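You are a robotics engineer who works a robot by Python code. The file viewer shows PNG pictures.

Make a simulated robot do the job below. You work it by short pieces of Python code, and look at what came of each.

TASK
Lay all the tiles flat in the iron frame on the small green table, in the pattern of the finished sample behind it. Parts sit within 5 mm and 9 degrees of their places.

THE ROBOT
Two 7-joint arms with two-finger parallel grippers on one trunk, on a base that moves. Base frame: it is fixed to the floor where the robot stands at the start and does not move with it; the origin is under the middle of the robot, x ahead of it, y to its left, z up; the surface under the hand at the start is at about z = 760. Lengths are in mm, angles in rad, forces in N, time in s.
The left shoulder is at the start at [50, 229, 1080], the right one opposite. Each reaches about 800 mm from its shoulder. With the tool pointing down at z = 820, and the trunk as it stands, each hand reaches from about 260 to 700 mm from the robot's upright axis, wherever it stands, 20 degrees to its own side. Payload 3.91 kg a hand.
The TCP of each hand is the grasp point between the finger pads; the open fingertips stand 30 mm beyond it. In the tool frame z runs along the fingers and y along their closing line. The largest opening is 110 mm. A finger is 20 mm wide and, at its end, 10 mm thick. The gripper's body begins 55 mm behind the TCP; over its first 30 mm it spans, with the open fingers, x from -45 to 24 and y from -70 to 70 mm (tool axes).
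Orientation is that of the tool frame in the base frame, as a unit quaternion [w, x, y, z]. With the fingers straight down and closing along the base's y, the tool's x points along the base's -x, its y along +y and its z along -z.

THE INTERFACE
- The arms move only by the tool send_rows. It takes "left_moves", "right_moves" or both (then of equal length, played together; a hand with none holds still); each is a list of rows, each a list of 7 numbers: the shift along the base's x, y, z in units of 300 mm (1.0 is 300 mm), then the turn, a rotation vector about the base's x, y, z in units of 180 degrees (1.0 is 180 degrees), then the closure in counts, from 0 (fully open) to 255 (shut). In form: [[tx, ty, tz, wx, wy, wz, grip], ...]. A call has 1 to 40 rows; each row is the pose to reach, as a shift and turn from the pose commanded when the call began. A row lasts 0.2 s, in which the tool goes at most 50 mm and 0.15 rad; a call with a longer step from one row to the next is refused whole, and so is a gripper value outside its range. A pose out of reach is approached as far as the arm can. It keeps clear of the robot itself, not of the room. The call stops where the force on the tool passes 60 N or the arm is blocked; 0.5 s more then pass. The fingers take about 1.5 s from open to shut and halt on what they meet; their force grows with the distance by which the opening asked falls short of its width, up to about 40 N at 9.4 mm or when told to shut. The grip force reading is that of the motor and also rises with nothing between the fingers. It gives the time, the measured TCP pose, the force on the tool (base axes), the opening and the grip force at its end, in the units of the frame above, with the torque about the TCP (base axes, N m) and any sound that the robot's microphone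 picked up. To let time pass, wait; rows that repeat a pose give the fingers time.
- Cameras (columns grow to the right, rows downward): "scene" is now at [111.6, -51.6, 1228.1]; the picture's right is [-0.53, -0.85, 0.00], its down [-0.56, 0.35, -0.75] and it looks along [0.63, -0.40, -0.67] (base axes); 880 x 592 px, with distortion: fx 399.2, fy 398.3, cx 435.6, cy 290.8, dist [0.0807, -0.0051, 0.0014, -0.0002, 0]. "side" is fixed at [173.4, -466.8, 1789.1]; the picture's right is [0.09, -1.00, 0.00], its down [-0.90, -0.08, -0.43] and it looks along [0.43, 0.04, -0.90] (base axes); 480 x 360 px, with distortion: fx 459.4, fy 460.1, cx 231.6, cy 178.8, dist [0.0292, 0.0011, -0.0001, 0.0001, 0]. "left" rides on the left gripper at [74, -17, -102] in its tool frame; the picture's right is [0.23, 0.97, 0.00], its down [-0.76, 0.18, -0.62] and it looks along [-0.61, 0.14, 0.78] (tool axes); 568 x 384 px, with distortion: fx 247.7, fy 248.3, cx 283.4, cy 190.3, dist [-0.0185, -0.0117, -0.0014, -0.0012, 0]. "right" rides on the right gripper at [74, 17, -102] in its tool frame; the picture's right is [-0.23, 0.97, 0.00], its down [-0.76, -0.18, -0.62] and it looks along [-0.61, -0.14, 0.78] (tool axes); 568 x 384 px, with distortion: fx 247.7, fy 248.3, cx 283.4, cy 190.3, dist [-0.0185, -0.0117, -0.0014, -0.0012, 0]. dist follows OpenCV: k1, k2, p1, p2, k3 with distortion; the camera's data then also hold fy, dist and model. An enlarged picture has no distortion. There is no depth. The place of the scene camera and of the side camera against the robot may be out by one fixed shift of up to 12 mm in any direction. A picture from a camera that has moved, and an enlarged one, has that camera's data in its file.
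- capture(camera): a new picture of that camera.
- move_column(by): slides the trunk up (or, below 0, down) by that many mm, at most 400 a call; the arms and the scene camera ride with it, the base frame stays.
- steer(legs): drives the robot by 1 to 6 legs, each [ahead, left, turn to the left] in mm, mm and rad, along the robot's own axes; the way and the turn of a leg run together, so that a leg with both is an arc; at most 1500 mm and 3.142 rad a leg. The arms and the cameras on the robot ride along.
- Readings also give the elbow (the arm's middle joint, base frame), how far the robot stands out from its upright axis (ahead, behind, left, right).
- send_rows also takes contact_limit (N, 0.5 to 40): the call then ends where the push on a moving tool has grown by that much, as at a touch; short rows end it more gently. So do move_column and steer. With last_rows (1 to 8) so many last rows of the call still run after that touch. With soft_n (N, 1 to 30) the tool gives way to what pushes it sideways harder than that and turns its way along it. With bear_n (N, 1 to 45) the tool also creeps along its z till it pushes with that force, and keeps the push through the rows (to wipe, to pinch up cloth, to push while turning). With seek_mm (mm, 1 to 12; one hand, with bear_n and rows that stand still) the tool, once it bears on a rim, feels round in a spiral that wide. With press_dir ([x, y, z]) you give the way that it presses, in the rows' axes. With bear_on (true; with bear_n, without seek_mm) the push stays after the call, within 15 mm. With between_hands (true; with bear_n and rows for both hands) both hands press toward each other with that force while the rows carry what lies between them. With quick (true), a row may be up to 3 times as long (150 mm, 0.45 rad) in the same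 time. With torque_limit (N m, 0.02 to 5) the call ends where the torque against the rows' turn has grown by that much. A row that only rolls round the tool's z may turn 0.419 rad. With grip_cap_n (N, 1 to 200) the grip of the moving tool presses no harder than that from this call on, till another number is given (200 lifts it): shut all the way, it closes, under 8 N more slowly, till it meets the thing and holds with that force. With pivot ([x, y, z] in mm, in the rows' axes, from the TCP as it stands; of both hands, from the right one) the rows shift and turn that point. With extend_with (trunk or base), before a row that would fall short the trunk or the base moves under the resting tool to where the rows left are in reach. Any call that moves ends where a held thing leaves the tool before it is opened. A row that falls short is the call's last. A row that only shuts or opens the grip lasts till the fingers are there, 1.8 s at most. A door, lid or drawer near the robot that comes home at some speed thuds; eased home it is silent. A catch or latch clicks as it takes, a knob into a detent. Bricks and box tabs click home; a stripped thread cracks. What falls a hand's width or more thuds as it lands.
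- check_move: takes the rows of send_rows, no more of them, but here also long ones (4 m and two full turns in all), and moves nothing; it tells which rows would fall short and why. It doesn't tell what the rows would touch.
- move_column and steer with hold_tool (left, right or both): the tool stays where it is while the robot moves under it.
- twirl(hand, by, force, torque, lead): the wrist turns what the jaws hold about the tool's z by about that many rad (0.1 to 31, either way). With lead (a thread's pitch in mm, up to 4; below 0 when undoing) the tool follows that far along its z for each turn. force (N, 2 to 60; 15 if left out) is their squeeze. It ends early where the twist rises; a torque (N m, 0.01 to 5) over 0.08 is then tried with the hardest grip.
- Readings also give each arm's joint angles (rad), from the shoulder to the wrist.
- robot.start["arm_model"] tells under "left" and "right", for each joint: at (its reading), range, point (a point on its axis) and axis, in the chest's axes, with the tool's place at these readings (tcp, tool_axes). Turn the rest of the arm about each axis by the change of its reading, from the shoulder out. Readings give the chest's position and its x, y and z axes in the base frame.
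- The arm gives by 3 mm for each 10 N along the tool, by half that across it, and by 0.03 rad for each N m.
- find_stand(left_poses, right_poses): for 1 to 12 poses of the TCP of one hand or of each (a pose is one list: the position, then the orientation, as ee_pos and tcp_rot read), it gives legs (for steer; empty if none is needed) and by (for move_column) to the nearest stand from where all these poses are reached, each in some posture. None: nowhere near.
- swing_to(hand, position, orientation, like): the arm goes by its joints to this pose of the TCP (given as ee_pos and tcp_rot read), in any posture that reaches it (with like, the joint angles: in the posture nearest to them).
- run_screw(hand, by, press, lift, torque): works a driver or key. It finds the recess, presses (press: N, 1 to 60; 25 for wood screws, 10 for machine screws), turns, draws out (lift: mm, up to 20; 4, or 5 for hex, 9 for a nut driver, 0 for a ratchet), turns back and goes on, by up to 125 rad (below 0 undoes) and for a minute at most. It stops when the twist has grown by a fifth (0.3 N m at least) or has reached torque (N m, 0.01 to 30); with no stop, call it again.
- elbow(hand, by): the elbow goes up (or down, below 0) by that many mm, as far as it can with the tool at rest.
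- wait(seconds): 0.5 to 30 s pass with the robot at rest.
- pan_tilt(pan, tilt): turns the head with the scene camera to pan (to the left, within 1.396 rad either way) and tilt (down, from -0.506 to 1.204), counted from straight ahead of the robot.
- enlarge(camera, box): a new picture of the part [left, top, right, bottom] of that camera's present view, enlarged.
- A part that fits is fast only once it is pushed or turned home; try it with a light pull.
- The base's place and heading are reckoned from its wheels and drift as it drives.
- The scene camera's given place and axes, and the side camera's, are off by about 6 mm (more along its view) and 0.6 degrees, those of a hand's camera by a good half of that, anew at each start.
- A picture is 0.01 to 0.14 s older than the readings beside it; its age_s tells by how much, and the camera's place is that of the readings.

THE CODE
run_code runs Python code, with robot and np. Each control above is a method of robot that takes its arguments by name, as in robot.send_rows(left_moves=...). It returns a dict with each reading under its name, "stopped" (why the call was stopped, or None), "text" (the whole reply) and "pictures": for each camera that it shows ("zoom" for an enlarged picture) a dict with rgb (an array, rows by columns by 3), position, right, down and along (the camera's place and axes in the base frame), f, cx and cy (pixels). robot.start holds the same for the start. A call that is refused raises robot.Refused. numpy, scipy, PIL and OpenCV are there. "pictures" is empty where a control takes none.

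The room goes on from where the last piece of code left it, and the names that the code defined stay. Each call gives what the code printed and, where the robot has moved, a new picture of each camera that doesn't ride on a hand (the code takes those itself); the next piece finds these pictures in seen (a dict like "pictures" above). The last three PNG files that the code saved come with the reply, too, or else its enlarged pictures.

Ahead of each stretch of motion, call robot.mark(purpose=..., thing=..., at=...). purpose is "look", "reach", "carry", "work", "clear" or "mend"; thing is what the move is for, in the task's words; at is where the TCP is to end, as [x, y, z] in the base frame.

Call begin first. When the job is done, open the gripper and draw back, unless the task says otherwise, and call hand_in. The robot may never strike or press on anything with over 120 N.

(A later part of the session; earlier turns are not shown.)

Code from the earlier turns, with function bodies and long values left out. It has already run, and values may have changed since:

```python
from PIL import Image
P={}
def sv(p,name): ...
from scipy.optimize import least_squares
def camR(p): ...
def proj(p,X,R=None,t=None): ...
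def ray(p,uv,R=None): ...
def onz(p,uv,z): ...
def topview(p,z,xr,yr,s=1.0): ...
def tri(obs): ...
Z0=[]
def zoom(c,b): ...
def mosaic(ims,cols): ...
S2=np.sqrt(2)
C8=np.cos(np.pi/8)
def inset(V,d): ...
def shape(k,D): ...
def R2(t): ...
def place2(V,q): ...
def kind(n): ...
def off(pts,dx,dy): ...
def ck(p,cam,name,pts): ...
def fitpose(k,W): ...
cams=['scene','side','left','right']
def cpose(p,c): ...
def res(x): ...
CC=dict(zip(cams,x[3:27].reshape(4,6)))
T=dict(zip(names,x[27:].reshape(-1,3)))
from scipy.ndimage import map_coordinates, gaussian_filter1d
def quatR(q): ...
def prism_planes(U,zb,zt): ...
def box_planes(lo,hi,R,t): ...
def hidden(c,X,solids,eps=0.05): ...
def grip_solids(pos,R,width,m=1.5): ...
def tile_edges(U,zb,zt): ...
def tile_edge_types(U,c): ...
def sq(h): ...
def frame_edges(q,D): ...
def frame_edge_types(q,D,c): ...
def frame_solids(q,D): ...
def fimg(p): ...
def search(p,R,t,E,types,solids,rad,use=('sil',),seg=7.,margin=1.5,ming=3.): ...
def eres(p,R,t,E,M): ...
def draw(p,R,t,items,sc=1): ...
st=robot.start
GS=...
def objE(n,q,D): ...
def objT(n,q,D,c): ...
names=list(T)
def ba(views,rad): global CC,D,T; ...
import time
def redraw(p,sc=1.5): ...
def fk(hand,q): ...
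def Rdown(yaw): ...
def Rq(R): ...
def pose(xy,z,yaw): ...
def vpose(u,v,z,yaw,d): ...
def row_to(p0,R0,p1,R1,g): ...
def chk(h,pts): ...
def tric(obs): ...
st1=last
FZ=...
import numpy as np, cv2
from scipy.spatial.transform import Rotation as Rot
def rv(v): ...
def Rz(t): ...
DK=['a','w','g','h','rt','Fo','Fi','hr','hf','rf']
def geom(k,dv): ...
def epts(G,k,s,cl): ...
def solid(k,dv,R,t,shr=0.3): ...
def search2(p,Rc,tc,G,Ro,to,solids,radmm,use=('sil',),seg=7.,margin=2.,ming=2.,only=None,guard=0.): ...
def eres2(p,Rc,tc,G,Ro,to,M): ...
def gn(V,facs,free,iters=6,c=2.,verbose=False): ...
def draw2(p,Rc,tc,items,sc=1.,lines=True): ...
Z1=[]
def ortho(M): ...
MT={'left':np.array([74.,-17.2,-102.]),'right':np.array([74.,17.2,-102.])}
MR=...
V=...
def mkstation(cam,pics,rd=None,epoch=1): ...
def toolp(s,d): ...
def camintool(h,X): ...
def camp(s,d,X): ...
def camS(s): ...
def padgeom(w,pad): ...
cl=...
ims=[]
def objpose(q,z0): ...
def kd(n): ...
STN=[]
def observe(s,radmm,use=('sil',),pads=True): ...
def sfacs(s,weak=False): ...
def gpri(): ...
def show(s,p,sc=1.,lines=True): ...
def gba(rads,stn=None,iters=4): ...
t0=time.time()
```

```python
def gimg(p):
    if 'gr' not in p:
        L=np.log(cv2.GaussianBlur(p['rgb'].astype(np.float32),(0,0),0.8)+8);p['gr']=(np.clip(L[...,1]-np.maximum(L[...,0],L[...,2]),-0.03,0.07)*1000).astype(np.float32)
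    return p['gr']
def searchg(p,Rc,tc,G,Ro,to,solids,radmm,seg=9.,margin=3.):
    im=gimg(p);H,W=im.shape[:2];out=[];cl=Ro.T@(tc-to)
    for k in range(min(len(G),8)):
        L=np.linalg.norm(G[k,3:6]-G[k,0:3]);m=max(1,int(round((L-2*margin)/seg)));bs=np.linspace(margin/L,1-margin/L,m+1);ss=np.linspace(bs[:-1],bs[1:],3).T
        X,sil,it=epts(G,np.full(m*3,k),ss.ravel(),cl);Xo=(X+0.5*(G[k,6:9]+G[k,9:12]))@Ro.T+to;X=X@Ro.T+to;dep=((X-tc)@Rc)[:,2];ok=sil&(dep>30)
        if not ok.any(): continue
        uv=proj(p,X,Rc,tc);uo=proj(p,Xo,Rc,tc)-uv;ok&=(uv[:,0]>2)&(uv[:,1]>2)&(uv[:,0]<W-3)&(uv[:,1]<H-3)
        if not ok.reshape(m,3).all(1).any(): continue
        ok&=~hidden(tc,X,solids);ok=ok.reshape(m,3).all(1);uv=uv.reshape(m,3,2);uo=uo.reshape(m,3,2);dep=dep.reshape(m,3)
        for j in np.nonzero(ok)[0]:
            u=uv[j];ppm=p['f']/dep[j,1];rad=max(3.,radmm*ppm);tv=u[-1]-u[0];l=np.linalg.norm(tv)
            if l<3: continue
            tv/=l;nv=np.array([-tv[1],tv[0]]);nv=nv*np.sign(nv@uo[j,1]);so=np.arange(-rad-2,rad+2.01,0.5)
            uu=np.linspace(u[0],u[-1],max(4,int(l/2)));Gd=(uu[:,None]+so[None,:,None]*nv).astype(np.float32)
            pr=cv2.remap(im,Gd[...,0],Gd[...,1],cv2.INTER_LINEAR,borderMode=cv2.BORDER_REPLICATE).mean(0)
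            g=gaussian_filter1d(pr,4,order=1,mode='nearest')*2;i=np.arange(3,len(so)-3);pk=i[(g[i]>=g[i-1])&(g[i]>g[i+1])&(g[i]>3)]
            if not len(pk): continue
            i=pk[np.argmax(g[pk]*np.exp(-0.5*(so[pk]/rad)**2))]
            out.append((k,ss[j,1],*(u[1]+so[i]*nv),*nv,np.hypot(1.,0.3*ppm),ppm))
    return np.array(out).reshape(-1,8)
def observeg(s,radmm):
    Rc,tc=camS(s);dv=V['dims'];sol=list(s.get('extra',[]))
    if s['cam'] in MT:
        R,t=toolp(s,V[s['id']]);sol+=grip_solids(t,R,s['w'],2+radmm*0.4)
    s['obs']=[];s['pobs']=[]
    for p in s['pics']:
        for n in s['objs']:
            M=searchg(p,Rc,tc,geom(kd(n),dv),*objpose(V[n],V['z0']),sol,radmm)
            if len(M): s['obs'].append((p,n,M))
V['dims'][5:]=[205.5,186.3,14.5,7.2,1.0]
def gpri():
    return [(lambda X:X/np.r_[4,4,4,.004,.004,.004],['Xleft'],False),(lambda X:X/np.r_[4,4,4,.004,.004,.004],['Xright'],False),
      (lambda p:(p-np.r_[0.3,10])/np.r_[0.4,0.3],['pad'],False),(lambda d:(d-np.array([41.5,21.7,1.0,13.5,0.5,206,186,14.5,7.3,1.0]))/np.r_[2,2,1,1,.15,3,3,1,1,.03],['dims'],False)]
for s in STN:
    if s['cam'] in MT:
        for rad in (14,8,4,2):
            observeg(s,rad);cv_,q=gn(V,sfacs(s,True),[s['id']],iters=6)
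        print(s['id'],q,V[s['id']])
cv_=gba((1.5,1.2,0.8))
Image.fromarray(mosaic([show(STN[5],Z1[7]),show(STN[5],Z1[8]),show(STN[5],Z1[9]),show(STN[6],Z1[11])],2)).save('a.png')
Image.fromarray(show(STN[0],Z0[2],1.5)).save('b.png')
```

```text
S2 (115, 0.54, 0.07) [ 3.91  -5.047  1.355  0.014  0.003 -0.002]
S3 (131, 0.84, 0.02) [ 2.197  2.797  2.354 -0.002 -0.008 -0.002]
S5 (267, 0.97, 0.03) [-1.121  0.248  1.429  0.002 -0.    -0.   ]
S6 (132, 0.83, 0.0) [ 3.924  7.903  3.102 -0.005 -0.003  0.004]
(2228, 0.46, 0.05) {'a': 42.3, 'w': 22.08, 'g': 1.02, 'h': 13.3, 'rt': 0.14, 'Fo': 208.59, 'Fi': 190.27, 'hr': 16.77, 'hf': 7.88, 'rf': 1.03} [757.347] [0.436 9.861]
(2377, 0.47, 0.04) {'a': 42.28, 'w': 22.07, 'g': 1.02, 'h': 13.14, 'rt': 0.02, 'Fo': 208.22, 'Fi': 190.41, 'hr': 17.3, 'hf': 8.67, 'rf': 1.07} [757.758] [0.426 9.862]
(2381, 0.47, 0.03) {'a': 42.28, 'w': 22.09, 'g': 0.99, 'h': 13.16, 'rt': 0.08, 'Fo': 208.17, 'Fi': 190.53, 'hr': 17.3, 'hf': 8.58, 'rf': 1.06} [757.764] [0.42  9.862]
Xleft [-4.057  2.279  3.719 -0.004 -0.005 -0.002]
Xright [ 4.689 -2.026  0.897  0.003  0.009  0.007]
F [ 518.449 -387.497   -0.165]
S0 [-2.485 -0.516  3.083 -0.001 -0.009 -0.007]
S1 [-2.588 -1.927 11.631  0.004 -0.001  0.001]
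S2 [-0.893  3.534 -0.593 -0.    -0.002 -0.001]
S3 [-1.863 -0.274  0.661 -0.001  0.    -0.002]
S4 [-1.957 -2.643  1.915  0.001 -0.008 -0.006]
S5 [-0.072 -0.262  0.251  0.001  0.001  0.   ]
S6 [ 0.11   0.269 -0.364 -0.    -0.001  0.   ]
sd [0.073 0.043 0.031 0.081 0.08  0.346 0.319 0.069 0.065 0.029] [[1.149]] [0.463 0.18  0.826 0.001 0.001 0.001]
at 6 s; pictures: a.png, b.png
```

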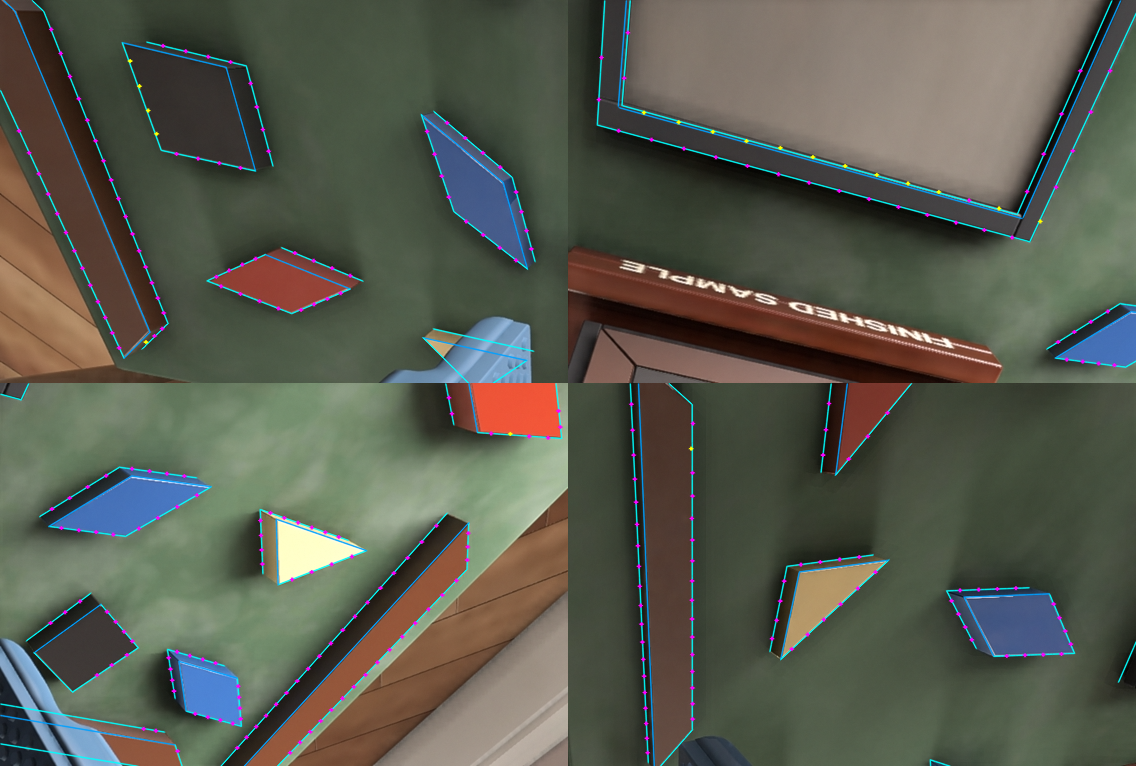

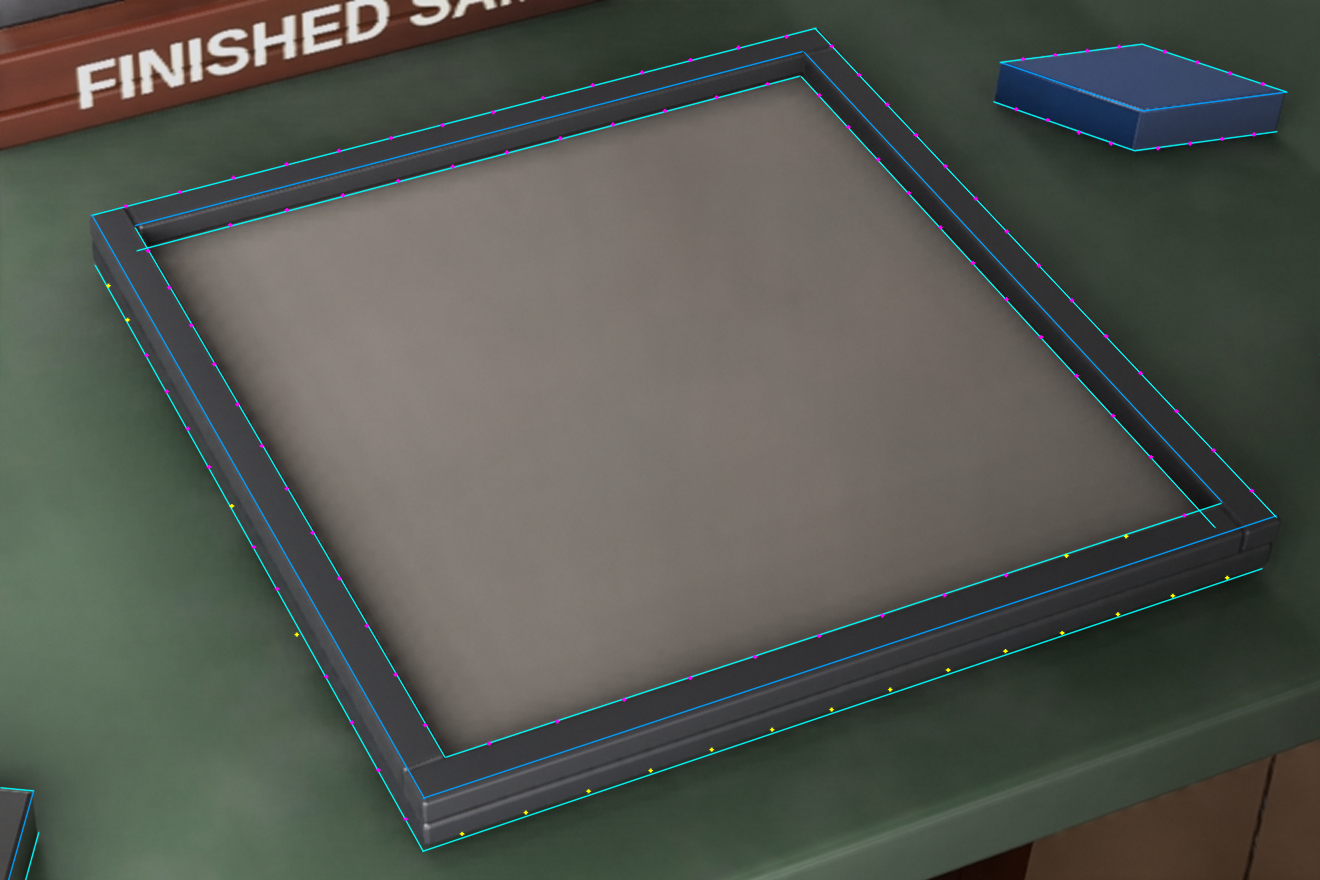

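```python
from functools import lru_cache
import itertools
def DD(): return dict(zip(DK,V['dims']))
def toF(xy): return (np.asarray(xy)[...,:2]-V['F'][:2])@R2(V['F'][2])
def fromF(uv): return np.asarray(uv)[...,:2]@R2(V['F'][2]).T+V['F'][:2]
def tric2(obs):
    A=np.zeros((3,3));b=np.zeros(3)
    for s,p,uv in obs:
        R,t=camS(s);d=ray(p,uv,R)[0];M=np.eye(3)-np.outer(d,d);A+=M;b+=M@t
    X=np.linalg.solve(A,b);return np.r_[toF(X),X[2]]
for nm,a,b in [('topL',(359,132),(195,80)),('topR',(467,117),(287,98)),('botL',(380,243),(193,150)),('baseL',(381,260),(185,164)),('baseR',(487,234),(274,183))]:
    print(nm,tric2([(STN[0],P['scene0'],a),(STN[1],P['side0'],b)]))
for n in names: print(n,np.round(toF(V[n]),1),round(np.degrees(V[n][2]-V['F'][2])%360,1),end=' | ')
CH=np.array(st1['chest position']);HD=-0.166
def boxpts(lo,hi,step=12):
    g=[np.linspace(l,h,max(2,int(np.ceil((h-l)/step))+1)) for l,h in zip(lo,hi)];X=np.stack(np.meshgrid(*g,indexing='ij'),-1).reshape(-1,3)
    return X[((X==np.array(lo))|(X==np.array(hi))).any(1)]
def cylpts(r,z0,z1,step=15):
    a=np.linspace(0,2*np.pi,20,endpoint=False);return np.array([[r*np.cos(t),r*np.sin(t),z] for z in np.arange(z0,z1+1,step) for t in a])
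def handpts(h,w=50):
    sg=1 if h=='right' else -1
    return np.vstack([boxpts([-12,-w/2-16,-55],[12,w/2+16,30]),boxpts([-45.,-72,-85],[24,72,-55]),boxpts([-47.,-66,-125],[35,66,-85]),cylpts(48,-155,-125),cylpts(58,-245,-155),boxpts([55.,sg*19-27,-135],[106,sg*19+27,-85]),boxpts([45.,sg*19-20,-215],[100,sg*19+20,-135])])
HP={h:handpts(h) for h in MT}
def dbox(X,lo,hi): return np.linalg.norm(np.maximum(np.maximum(np.array(lo)-X,X-np.array(hi)),0),axis=-1)
def dsample(X):
    U=np.c_[toF(X),X[:,2]];z0=V['z0'][0]
    d1=dbox(U,[157,-119,z0],[300,119,z0+27])
    e=np.array([0.345,0,0.9386]);n=np.array([0.9386,0,-0.345]);Q=U-np.array([194,0,z0+17]);L=np.c_[Q@n,Q[:,1],Q@e]
    d2=dbox(L,[-8,-107,0],[60,107,212]);return np.minimum(d1,d2)
def clear_s(h,xyz,yaw,extra=None):
    X=HP[h] if extra is None else np.vstack([HP[h],extra]);return dsample(X@Rdown(yaw).T+xyz).min()
def forearm(h,xyz):
    sg=1 if h=='left' else -1;W=np.r_[(np.asarray(xyz[:2])-CH[:2])@R2(HD),xyz[2]+190-CH[2]]-np.array([50,sg*229,0])
    r=np.linalg.norm(W);return np.arctan2(W[1],W[0])-sg*np.arccos(min(1,r/610)),r
def yawok(h,xyz,yawF,m=np.radians(22)):
    ph,r=forearm(h,xyz);y=yawF+V['F'][2]-HD-ph
    return (0.14+m<=y<=6.14-m) if h=='left' else (-3+m<=y<=3-m)
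def slots():
    d=DD();a,w=d['a'],d['w'];Lh=a*(2+S2)/2;S={};rs=d['Fi']/2-0.4-(w-d['g'])/2;sh=rs-(Lh+w/2)+0.5
    for k,nm in enumerate(['far','left','near','right']):
        al=k*np.pi/2;e=np.array([np.cos(al),np.sin(al)])
        S['e_'+nm]=np.r_[rs*e,al+np.pi];S['t_'+nm]=np.r_[(Lh-a/2/S2+sh)*e,al+np.pi]
    for nm,(i,j) in {'FL':(1,1),'NL':(-1,1),'NR':(-1,-1),'FR':(1,-1)}.items(): S['s_'+nm]=np.r_[np.array([i,j])*(Lh-a/2+sh),0]
    for k in range(8):
        ga=np.pi/8+k*np.pi/4;S[('r_%d' if k%2==0 else 'b_%d')%k]=np.r_[(a*C8+0.75*sh)*np.array([np.cos(ga),np.sin(ga)]),ga]
    return S
SL=slots()
GO={'st':[-90,90],'tr':[-90,90],'sq':[0,90,180,270],'rh':[22.5,-22.5,202.5,157.5]};SY={'st':[0],'tr':[0],'sq':[0,90,180,270],'rh':[0,180]}
zg=V['z0'][0]+13.2-4.8+30
def options(h,n,sn):
    k=kind(n);out=[];q=V[n];tF=q[2]-V['F'][2];s=SL[sn];pg=np.r_[q[:2],zg];pp=np.r_[fromF(s),zg+13]
    for go in GO[k]:
        for m in range(-2,3):
            y0=tF+np.radians(go)+2*np.pi*m
            if not yawok(h,pg,y0): continue
            c0=min(clear_s(h,pg+[0,0,dz],y0+V['F'][2]) for dz in (0,40))
            if c0<12: continue
            for sy in SY[k]:
                for m2 in range(-2,3):
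                    y1=s[2]+np.radians(sy+go)+2*np.pi*m2
                    if yawok(h,pp,y1): out.append((go,y0,sy,y1,c0))
    return out
def tcost(p0,y0,p1,y1): return np.hypot(np.linalg.norm(p1-p0)/225,abs(y1-y0)/0.68)
def best(h,sl,p0,y0):
    tl=[n for n in names if n!='F' and n[1]==h[0].upper()];OP={(n,s):options(h,n,s) for n in tl for s in sl if s[0]==n[0]};rank={'e':0,'s':1,'t':2,'r':3,'b':3}
    @lru_cache(None)
    def go_(rem,rs,p,y):
        if not rem: return 0,()
        r=min(rank[n[0]] for n in rem);b=(1e9,())
        for n in rem:
            if rank[n[0]]!=r: continue
            pg=toF(V[n])
            for s in rs:
                for o in OP.get((n,s),[]):
                    c=tcost(np.array(p),y,pg,o[1])+tcost(pg,o[1],SL[s][:2],o[3])+max(0,35-o[4])*0.05
                    c2,seq=go_(tuple(x for x in rem if x!=n),tuple(x for x in rs if x!=s),tuple(SL[s][:2]),round(o[3],4))
                    if c+c2<b[0]: b=(c+c2,((n,s)+o,)+seq)
        return b
    return go_(tuple(tl),tuple(sl),tuple(p0),y0)
res_=[]
for e1,e2 in (('far','near'),('near','far')):
    for t1,t2 in (('far','near'),('near','far')):
        L=best('left',['e_left','e_'+e1,'s_FL','s_NL','t_left','t_'+t1,'r_0','b_1','r_2','b_3'],toF(st1['left_ee_pos']),0.)
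        Rr=best('right',['e_right','e_'+e2,'s_FR','s_NR','t_right','t_'+t2,'r_4','b_5','r_6','b_7'],toF(st1['right_ee_pos']),0.)
        res_.append((L[0]+Rr[0],L[1],Rr[1]));print('\n',e1,t1,L[0],Rr[0],end='')
_,PL,PR=min(res_,key=lambda x:x[0]);print()
for x in PL+PR: print(x[0],x[1],x[2],round(np.degrees(x[3])),x[4],round(np.degrees(x[5])),round(x[6]))
```

```text
topL [267.366 104.214 968.164]
topR [ 267.429 -106.984  968.237]
botL [196.474 105.523 773.899]
baseL [159.137 116.613 760.557]
baseR [ 161.246 -116.213  760.404]
eLA [198.3 364.3] 91.2 | eLB [278.8 228.6] 181.8 | bL1 [226.9 296.7] 64.1 | sL1 [215.9 206.5] 61.4 | tL1 [141.9 284.4] 356.3 | bL2 [136.9 181.3] 298.3 | rL1 [ 54.3 321.1] 76.9 | rL2 [ 30.7 202.7] 44.0 | tL2 [-73.1 318.8] 312.1 | sL2 [-74.9 203.4] 59.7 | tR1 [ 256.8 -177.4] 359.2 | rR1 [ 228.5 -278.1] 99.8 | bR1 [ 159.6 -170.1] 37.6 | sR1 [ 151.8 -295.4] 91.0 | eRC [ 201.7 -367. ] 89.8 | bR2 [  53.7 -176.2] 56.2 | tR2 [  13.8 -278. ] 218.7 | rR2 [ -68.5 -261.7] 157.8 | eRD [  -0.4 -346.6] 91.0 | sR2 [ -69.8 -181.1] 266.3 | F [0. 0.] 0.0 | 
 far far 39.26449141528746 33.546919833972225
 far near 36.78911449536551 32.661899486966384
 near far 36.97914821432802 29.58925768061717
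 near near 34.50377129440607 28.704237333611328
eLB e_left -90 92 0 180 15
eLA e_near 90 181 0 90 185
sL2 s_NL 0 60 90 90 183
sL1 s_FL 90 151 0 90 26
tL1 t_near 90 86 0 90 80
tL2 t_left 90 42 0 0 240
rL2 r_0 -22.5 21 0 0 94
bL1 b_1 -22.5 42 0 45 95
rL1 r_2 -22.5 54 0 90 166
bL2 b_3 157.5 96 180 135 29
eRD e_right -90 1 0 0 203
eRC e_far -90 0 0 90 188
sR1 s_NR 0 91 90 90 140
sR2 s_FR 180 86 270 90 167
tR1 t_right 90 89 0 180 12
tR2 t_far -90 129 0 90 154
rR1 r_6 -22.5 77 180 90 115
bR2 b_5 22.5 79 180 90 76
bR1 b_7 22.5 60 0 0 31
rR2 r_4 202.5 0 0 45 205
at 6 s; pictures: none, as the robot has not moved
```

```python
def overlay_hand(p,R,t,h,rd,sc,crop):
    im=cv2.resize(p['rgb'],None,fx=sc,fy=sc,interpolation=cv2.INTER_CUBIC).copy()
    X=handpts(h,110)@quatR(rd[h+'_tcp_rot']).T+np.array(rd[h+'_ee_pos'])
    for u in (proj(p,X,R,t)+0.5)*sc: 
        if np.abs(u).max()<1e4: cv2.circle(im,(int(u[0]),int(u[1])),1,(255,255,0),-1)
    return im[crop[1]*sc:crop[3]*sc,crop[0]*sc:crop[2]*sc]
a=overlay_hand(P['scene0'],*camS(STN[0]),'right',st,3,(570,0,830,260))
Image.fromarray(a).save('a.png')
p=zoom('side',[180,40,300,165]);b=overlay_hand(p,*camS(STN[1]),'left',st1,2,(0,0,480,358))
Image.fromarray(np.hstack([b,cv2.resize(p['rgb'],None,fx=2,fy=2)])).save('b.png')
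```

```text
at 6 s; pictures: a.png, b.png
```

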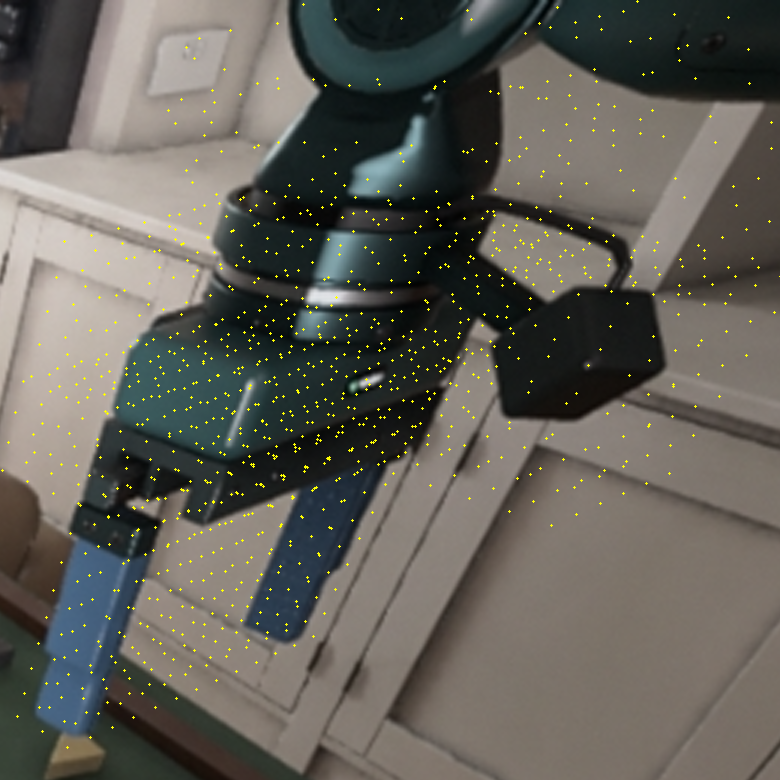

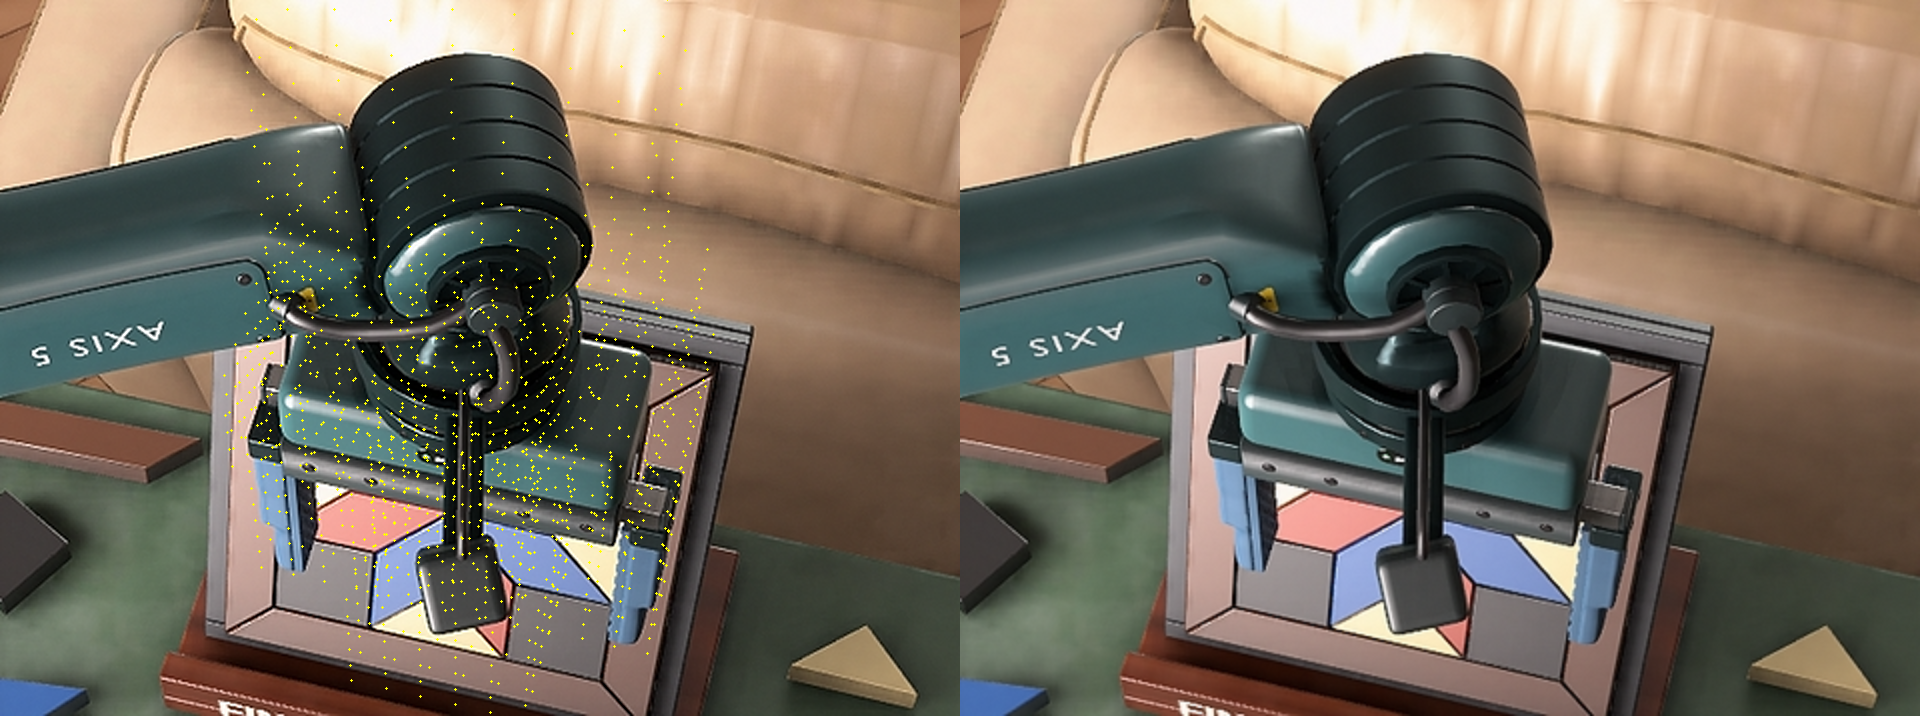

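```python
def yawof(R): return np.arctan2(-R[1,0],-R[0,0])
def unwrap(y,ref): return y+2*np.pi*np.round((ref-y)/(2*np.pi))
def blend(W,rad):
    W=[np.array(w,float) for w in W];out=[W[0]];sc=np.array([1,1,1,60.])
    for i in range(1,len(W)-1):
        a,b=W[i-1]-W[i],W[i+1]-W[i];la,lb=np.linalg.norm(a*sc),np.linalg.norm(b*sc);r=rad[i-1]
        r0,r1=(r,r) if np.isscalar(r) else r
        A=W[i]+a/la*min(r0,la*(0.98 if i==1 else 0.5));B=W[i]+b/lb*min(r1,lb*(0.98 if i==len(W)-2 else 0.5))
        out+=list(np.linspace(out[-1],A,20)[1:]);t=np.linspace(0,1,25)[1:,None];out+=list((1-t)**2*A+2*t*(1-t)*W[i]+t*t*B)
    out+=list(np.linspace(out[-1],W[-1],30)[1:]);return np.array(out)
def plen(Pth,vmax=44.,zslow=1.8):
    d=np.diff(Pth,axis=0);return np.r_[0,np.cumsum(np.maximum(np.linalg.norm(d[:,:3]*[1,1,zslow],axis=1)/vmax,np.abs(d[:,3])/0.135)+1e-9)]
def timed(Pth,N=None,acc=2.5,**k):
    c=plen(Pth,**k);L=c[-1];n=int(np.ceil(L+acc)) if L>acc else max(2,int(np.ceil(2*np.sqrt(L*acc))));N=max(N or 0,n)
    t=np.linspace(0,N,N*40+1);a=min(acc,N/2);v=np.minimum(1,np.minimum(t,N-t)/a);s=np.r_[0,np.cumsum((v[1:]+v[:-1])/2)];s=s/s[-1]*L
    return np.stack([np.interp(s[40::40],c,Pth[:,j]) for j in range(4)],1)
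def cnt(w): return float(np.clip(round(255*(1-w/110.)),0,255))
def mkrows(R0,t0,Pt,grips,Rend=None):
    # Pt: rows of x,y,z,yaw; the tilt goes from the present one to that of Rend (upright if None)
    y0=unwrap(yawof(R0),Pt[0,3]);e0=Rot.from_matrix(Rdown(y0).T@R0).as_rotvec();e1=np.zeros(3) if Rend is None else Rot.from_matrix(Rdown(Pt[-1,3]).T@Rend).as_rotvec()
    rows=[];N=len(Pt);grips=np.broadcast_to(grips,N)
    for i,p in enumerate(Pt):
        f=min(1,(i+1)/max(1,0.7*N));R=Rdown(p[3])@rv(e0+(e1-e0)*f);w=Rot.from_matrix(R@R0.T).as_rotvec()
        rows.append([float(x) for x in np.r_[(p[:3]-t0)/300,w/np.pi,grips[i]]])
    return rows
def gwidth(k):
    d=DD();U=shape(k,d);return {'st':d['w']-d['g'],'sq':d['a']-d['g'],'rh':d['a']/S2-d['g'],'tr':np.ptp(U[:,0])}[k]
def gpoint(n,yaw):
    k=kind(n);q=V[n];U=shape(k,DD());c=np.array([(U[:,0].max()+U[:,0].min())/2,0]) if k=='tr' else np.zeros(2)
    g=q[:2]+R2(q[2])@c
    if k=='st': g=g+Rdown(yaw)[:2,0]*8
    return g
CUR={h:(STN[i]['Rn'].copy(),STN[i]['tn'].copy()) for h,i in (('left',5),('right',6))}
YAW={h:unwrap(yawof(CUR[h][0]),0) for h in MT};GRIP={'left':0.,'right':0.}
def gyaw(item): return unwrap(V[item[0]][2]+np.radians(item[2]),item[3]+V['F'][2])
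def hoverpose(item,dz=35.):
    y=gyaw(item);return np.r_[gpoint(item[0],y),V['z0'][0]+DD()['h']+30+dz,y]
hl=hoverpose(PL[0]);hr=hoverpose(PR[0])
pl0=np.r_[CUR['left'][1],YAW['left']];pr0=np.r_[CUR['right'][1],YAW['right']]
via=np.r_[fromF([190,215]),935,pl0[3]+0.62*(hl[3]-pl0[3])]
A=blend([pl0,via,hl],[150]);B=blend([pr0,hr],[]);tA=timed(A);tB=timed(B,len(tA))
print(len(tA),min(clear_s('left',p[:3],p[3]) for p in A),[round(clear_s('left',p[:3],p[3])) for p in tA])
def ramp(g0,g1,N,a=0.,b=0.8): return np.round(g0+(g1-g0)*np.clip((np.arange(1,N+1)/N-a)/(b-a),0,1))
gs=cnt(gwidth('st')+12)
rowsL=mkrows(*CUR['left'],tA,ramp(0,gs,len(tA)));rowsR=mkrows(*CUR['right'],tB,ramp(0,gs,len(tA)))
print(hl,hr,gs,robot.check_move(left_moves=rowsL,right_moves=rowsR)['text'])
```

```text
15 0.0 [105, 96, 82, 67, 53, 38, 25, 23, 17, 32, 10, 0, 3, 7, 7]
[ 829.964 -215.839  835.924    1.438] [ 453.094 -728.142  835.924   -0.148] 178.0 every row is in reach
at 6 s; pictures: scene, side
```

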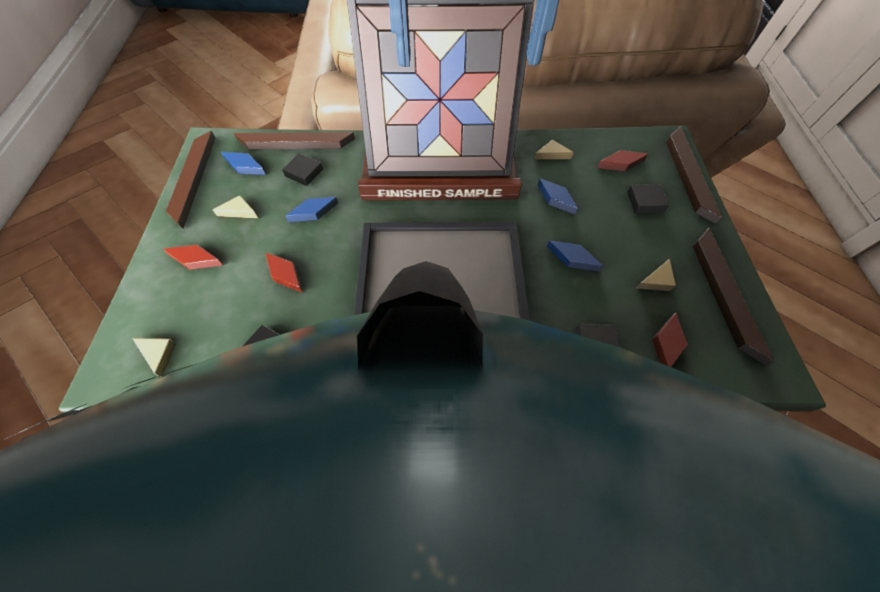

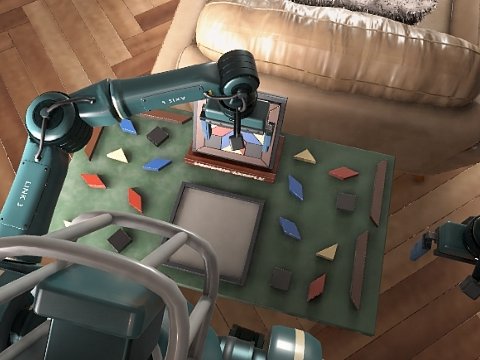

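```python
STOFF={'eLB':-12.}
def gpoint(n,yaw):
    k=kind(n);q=V[n];U=shape(k,DD());c=np.array([(U[:,0].max()+U[:,0].min())/2,0]) if k=='tr' else np.zeros(2)
    g=q[:2]+R2(q[2])@c
    if k=='st': g=g+Rdown(yaw)[:2,0]*STOFF.get(n,8.)
    return g
hl=hoverpose(PL[0]);bestp=None
for vu,vv,vz,fy in itertools.product((150,190,230),(240,270,300),(900,930,960),(0.4,0.55,0.7)):
    via=np.r_[fromF([vu,vv]),vz,pl0[3]+fy*(hl[3]-pl0[3])];A=blend([pl0,via,hl],[250]);c=min(clear_s('left',p[:3],p[3]) for p in A[::3])
    sc=plen(A)[-1]+max(0,26-c)*2
    if bestp is None or sc<bestp[0]: bestp=(sc,c,A,(vu,vv,vz,fy))
A=bestp[2];print(bestp[1],bestp[3]);tA=timed(A);tB=timed(B,len(tA));print([round(clear_s('left',p[:3],p[3])) for p in tA])
rowsL=mkrows(*CUR['left'],tA,ramp(0,gs,len(tA)));rowsR=mkrows(*CUR['right'],tB,ramp(0,gs,len(tA)))
ck_=robot.check_move(left_moves=rowsL,right_moves=rowsR)['text'];print(ck_)
if bestp[1]>20 and 'every row' in ck_:
    robot.mark(purpose='reach',thing='brown border tiles',at=[float(x) for x in hr[:3]])
    last=robot.send_rows(left_moves=rowsL,right_moves=rowsR);print(last['text']);print(hl,hr)
    GRIP={'left':gs,'right':gs};YAW={'left':hl[3],'right':hr[3]}
    ims=[robot.capture(camera=c)['pictures'][c] for c in ('left','right')]
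    Image.fromarray(mosaic([p['rgb'] for p in ims],2)).save('a.png')
```

```text
27.355542816324885 (230, 300, 930, 0.7)
[104, 93, 76, 58, 40, 25, 36, 35, 56, 39, 28, 34, 34, 30, 27]
every row is in reach
clock: 8.9
left_ee_pos: [833.0, -195.7, 836.7]
left_tcp_rot: [0.001, -0.659, 0.752, 0.0]
left_ft_force: [0.4, -0.9, -0.1]
left_wrist_torque: [-0.01, 0.01, -0.01]
left_gripper_width: 33.0
left_finger_force: 0.1
left_joint angles: [1.518, 0.344, -1.688, 0.702, -1.501, 1.447, -1.182]
left_elbow: [563.9, -68.6, 1063.3]
right_ee_pos: [455.1, -725.8, 836.4]
right_tcp_rot: [-0.002, 0.072, 0.997, 0.002]
right_ft_force: [-1.0, -0.4, 0.1]
right_wrist_torque: [0.02, 0.0, -0.01]
right_gripper_width: 32.6
right_finger_force: 0.0
right_joint angles: [-0.604, 1.983, 0.232, 2.135, 1.663, -1.051, 0.689]
right_elbow: [220.6, -844.0, 1172.5]
left joints allow a turn about the tool's z of: [1.745, -4.189]
right joints allow a turn about the tool's z of: [2.269, -3.665]
trunk travel left (down, up): [-300.0, 203.0]
robot x, y, heading: [166.7, -316.9, -0.163]
stands out: [691.0, 295.0, 376.0, 584.0]
chest position: [168.2, -319.2, 1080.3]
chest axes: [[0.9863, -0.1648, 0.0], [0.1648, 0.9863, 0.0], [0.0, 0.0, 1.0]]
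head pan, tilt: [0.002, 1.052]
[ 832.622 -196.016  835.924    1.438] [ 453.094 -728.142  835.924   -0.148]
at 9 s; pictures: scene, side, a.png
```

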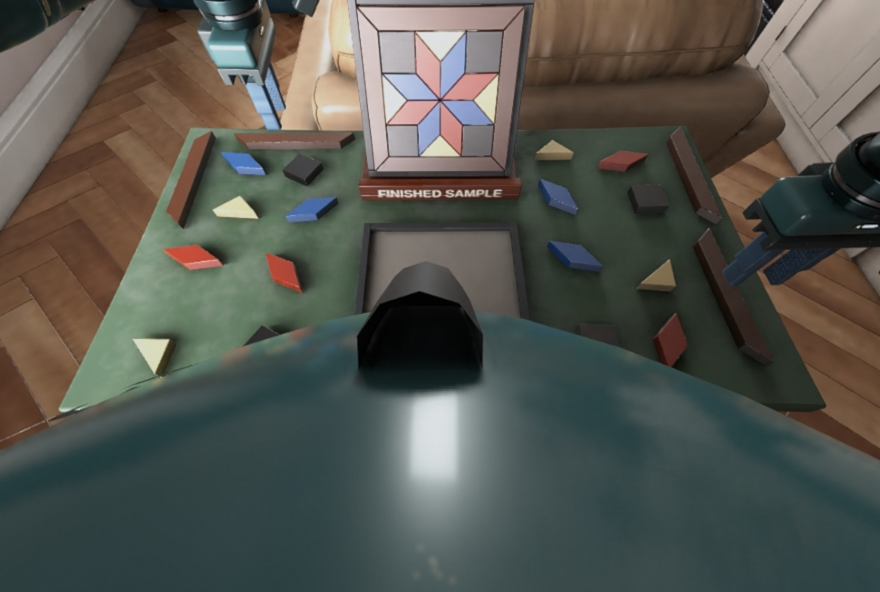

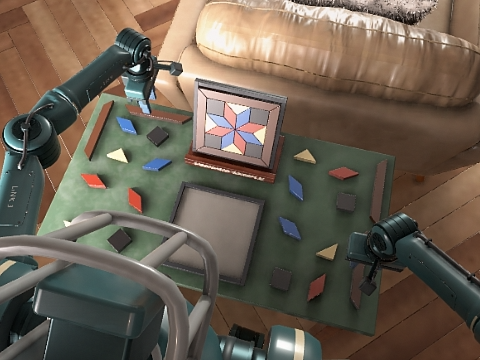

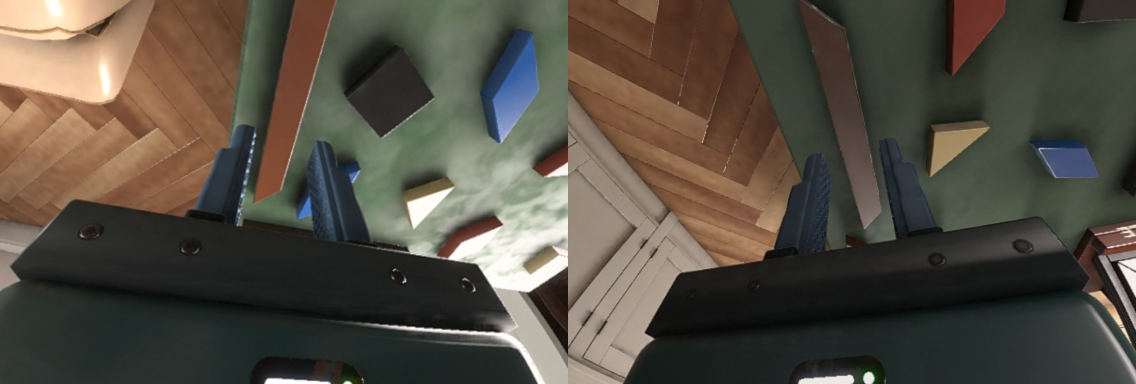

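```python
def shots(h,rd,fingers=True):
    ps=[zoom(h,[x,y,x+210,y+142]) for y in (0,125) for x in (0,179,358)]
    if fingers:
        R,t=camintool(h,V['X'+h]);w=rd[h+'_gripper_width']
        for sg in (-1,1):
            u=proj(P[h+'0'],np.array([0,sg*w/2,24.]),R,t);ps.append(zoom(h,[u[0]-47,u[1]-32,u[0]+48,u[1]+32]))
    return ps
def near_objs(s,lst,rad=330):
    R,t=camS(s);return [n for n in lst if np.linalg.norm(V[n][:2]-t[:2])<rad+(100 if n=='F' else 0)]
new=[]
for h in MT:
    s=mkstation(h,shots(h,last),last);s['objs']=near_objs(s,names);new.append(s);print(h,s['dif'],s['objs'])
    for rad in (7,4,2):
        observeg(s,rad);cv_,q=gn(V,sfacs(s,True),[s['id']],iters=5)
    print(q,V[s['id']])
cv_=gba((1.2,0.8))
Image.fromarray(mosaic([show(s,s['pics'][i]) for s in new for i in (1,4)],2)).save('a.png')
ims=[]
for s in new:
    for p,M in s['pobs']: ims.append(draw2(p,*camintool(s['cam'],V[s['X']]),[(padgeom(s['w'],V['pad']),np.eye(3),np.zeros(3),M)]))
Image.fromarray(mosaic(ims,2)).save('b.png')
```

```text
left [-0.679 -0.62  -1.658 -1.396  1.703  0.193] ['eLA', 'eLB', 'bL1', 'sL1', 'tL1', 'bL2', 'rL1', 'rL2', 'F']
(117, 0.73, 0.07) [ 2.196  0.871 -1.821  0.004  0.011  0.001]
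right [-0.563  0.139  0.471 -0.079 -1.377 -1.135] ['rR1', 'bR1', 'sR1', 'eRC', 'bR2', 'tR2', 'rR2', 'eRD', 'sR2', 'F']
(129, 0.97, 0.0) [-0.757 -0.679 -0.532 -0.01   0.001 -0.002]
(2710, 0.49, 0.04) {'a': 42.13, 'w': 22.0, 'g': 1.0, 'h': 13.11, 'rt': 0.05, 'Fo': 207.43, 'Fi': 189.88, 'hr': 17.24, 'hf': 8.52, 'rf': 1.06} [759.188] [0.571 9.869]
(2697, 0.48, 0.03) {'a': 42.12, 'w': 22.02, 'g': 0.95, 'h': 13.18, 'rt': 0.16, 'Fo': 207.4, 'Fi': 189.97, 'hr': 17.27, 'hf': 8.49, 'rf': 1.06} [759.168] [0.597 9.865]
Xleft [-3.687  1.852  3.486 -0.005 -0.003 -0.001]
Xright [ 4.938 -1.476  0.633  0.002  0.007  0.007]
F [ 518.352 -387.971   -0.166]
S0 [-0.761 -1.697  2.764 -0.001 -0.009 -0.008]
S1 [-1.351 -1.45   9.527  0.004 -0.    -0.   ]
S2 [-0.729  1.428 -0.642 -0.    -0.003 -0.001]
S3 [-0.758 -0.534  0.654  0.001  0.    -0.001]
S4 [-1.131 -2.962  1.781  0.    -0.008 -0.007]
S5 [-0.107 -0.445  0.168 -0.001  0.001 -0.001]
S6 [ 0.465  1.094 -0.196  0.001 -0.001  0.001]
S7 [ 0.183  0.21   0.188 -0.    -0.001 -0.   ]
S8 [-0.523 -0.839 -0.223 -0.001 -0.001  0.001]
sd [0.04  0.028 0.026 0.076 0.074 0.178 0.167 0.064 0.063 0.029] [[0.337]] [0.1   0.099 0.102 0.001 0.001 0.   ]
at 9 s; pictures: a.png, b.png
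```

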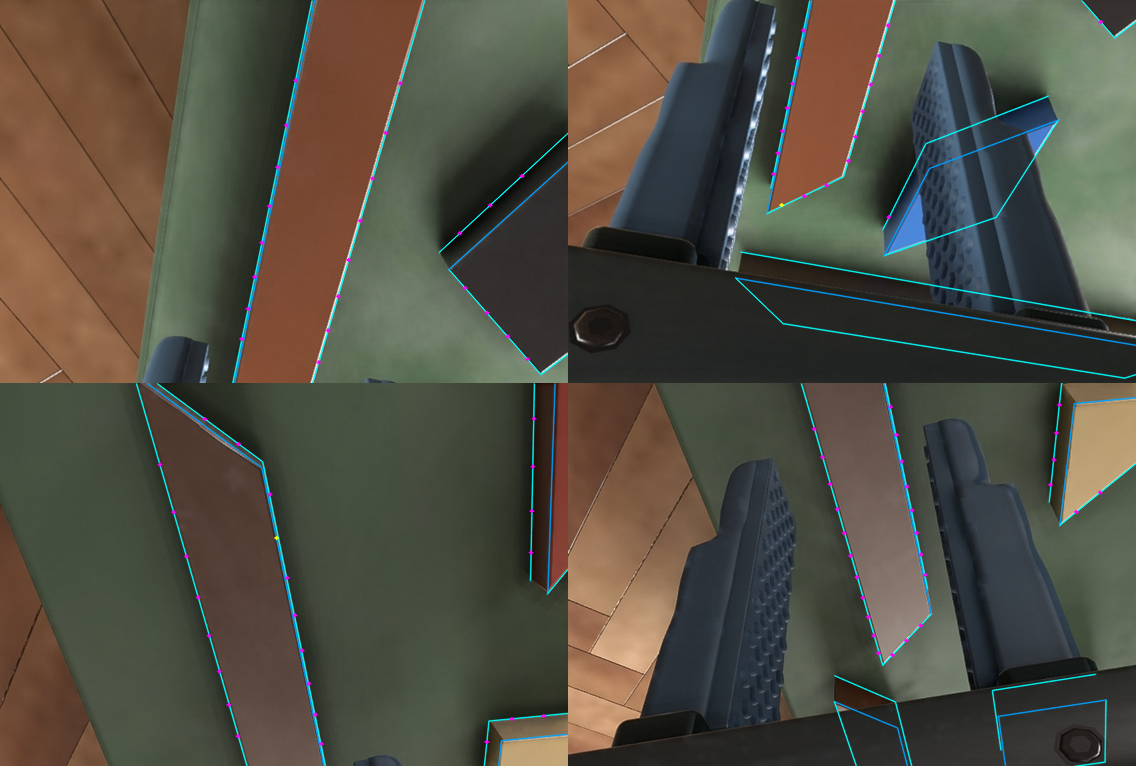

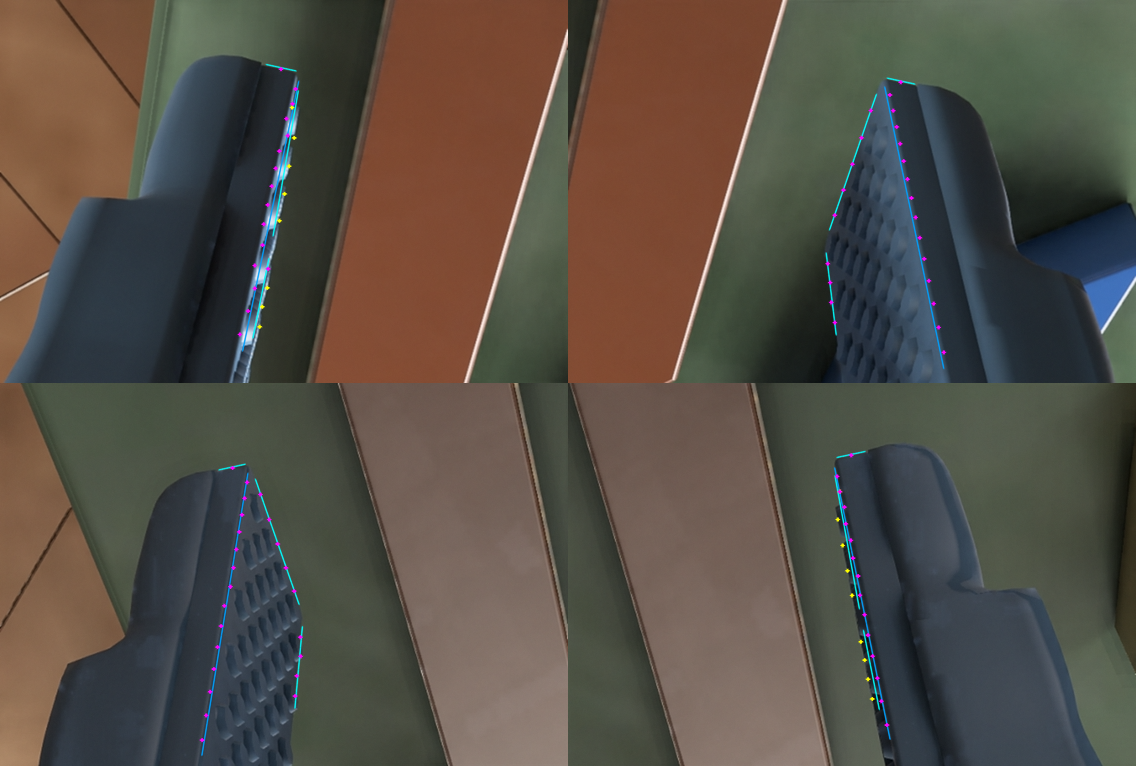

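```python
LS={'left':new[0],'right':new[1]}
def curpose(h):
    s=LS[h];R,t=toolp(s,V[s['id']]);return R,t,unwrap(yawof(R),YAW[h])
def brief(r,h):
    print('t',r['clock'],'stopped',r['stopped'],'pos',r[h+'_ee_pos'],'F',r[h+'_ft_force'],'T',r[h+'_wrist_torque'],'w',r[h+'_gripper_width'],'ff',r[h+'_finger_force'],'chest z',r['chest position'][2])
    for l in r['text'].split('\n'):
        if not any(l.startswith(x) for x in ('clock','left_','right_','trunk travel','robot x','stands out','chest','head pan','left joints','right joints')): print('  >',l)
def sstep(x): x=np.clip(x,0,1);return x*x*(3-2*x)
def down_rows(h,tgt,N,lat=0.6,Rend=None):
    R,t,y=curpose(h);p0=np.r_[t,y];u=np.arange(1,N+1)/N;Pt=p0+(tgt-p0)*sstep(u/lat)[:,None];Pt[:,2]=p0[2]+(tgt[2]-p0[2])*sstep(u)
    return mkrows(R,t,Pt,GRIP[h],Rend)
NAME={'e':'brown border tile','s':'black square tile','t':'cream triangle tile','r':'red diamond tile','b':'blue diamond tile'}
def grasp(h,item,depth=4.5,cap=15):
    global last
    n=item[0];y=gyaw(item);tgt=np.r_[gpoint(n,y),V['z0'][0]+DD()['h']-depth+30,y]
    rows=down_rows(h,tgt,5);rows.append(rows[-1][:6]+[255.])
    robot.mark(purpose='reach',thing=NAME[n[0]],at=[float(x) for x in tgt[:3]])
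    last=robot.send_rows(**{h+'_moves':rows},grip_cap_n=cap);GRIP[h]=255.;YAW[h]=y;print('target',tgt);brief(last,h);return tgt
tg=grasp('right',PR[0])
s=mkstation('right',shots('right',last),last);s['objs']=[n for n in near_objs(s,names) if n!='eRD'];print(s['dif'])
for rad in (4,2):
    observeg(s,rad);cv_,q=gn(V,sfacs(s),[s['id']],iters=4)
for rad in (1,0.7):
    observe(s,rad);cv_,q=gn(V,sfacs(s),[s['id']],iters=4)
print(q,V[s['id']],np.sqrt(np.diag(cv_[s['id']])));LS['right']=s;R,t,y=curpose('right');print(np.r_[t,y]-tg,Rot.from_matrix(Rdown(y).T@R).as_rotvec())
Image.fromarray(mosaic([s['pics'][i]['rgb'] for i in (1,4,6,7)],2)).save('a.png')
```

```text
target [ 452.949 -727.391  797.846   -0.149]
t 11.9 stopped None pos [454.1, -728.4, 798.1] F [0.6, 0.7, 0.0] T [0.01, 0.0, -0.01] w 20.9 ff 12.1 chest z 1080.3
[-1.391 -0.478 -0.956  0.195 -0.3    0.641]
(111, 0.71, 0.19) [-0.346  0.579  0.022  0.    -0.001  0.001] [0.122 0.057 0.167 0.001 0.001 0.   ]
[ 0.109 -0.669 -0.202  0.   ] [ 0.001 -0.005  0.   ]
at 12 s; pictures: scene, side, a.png
```

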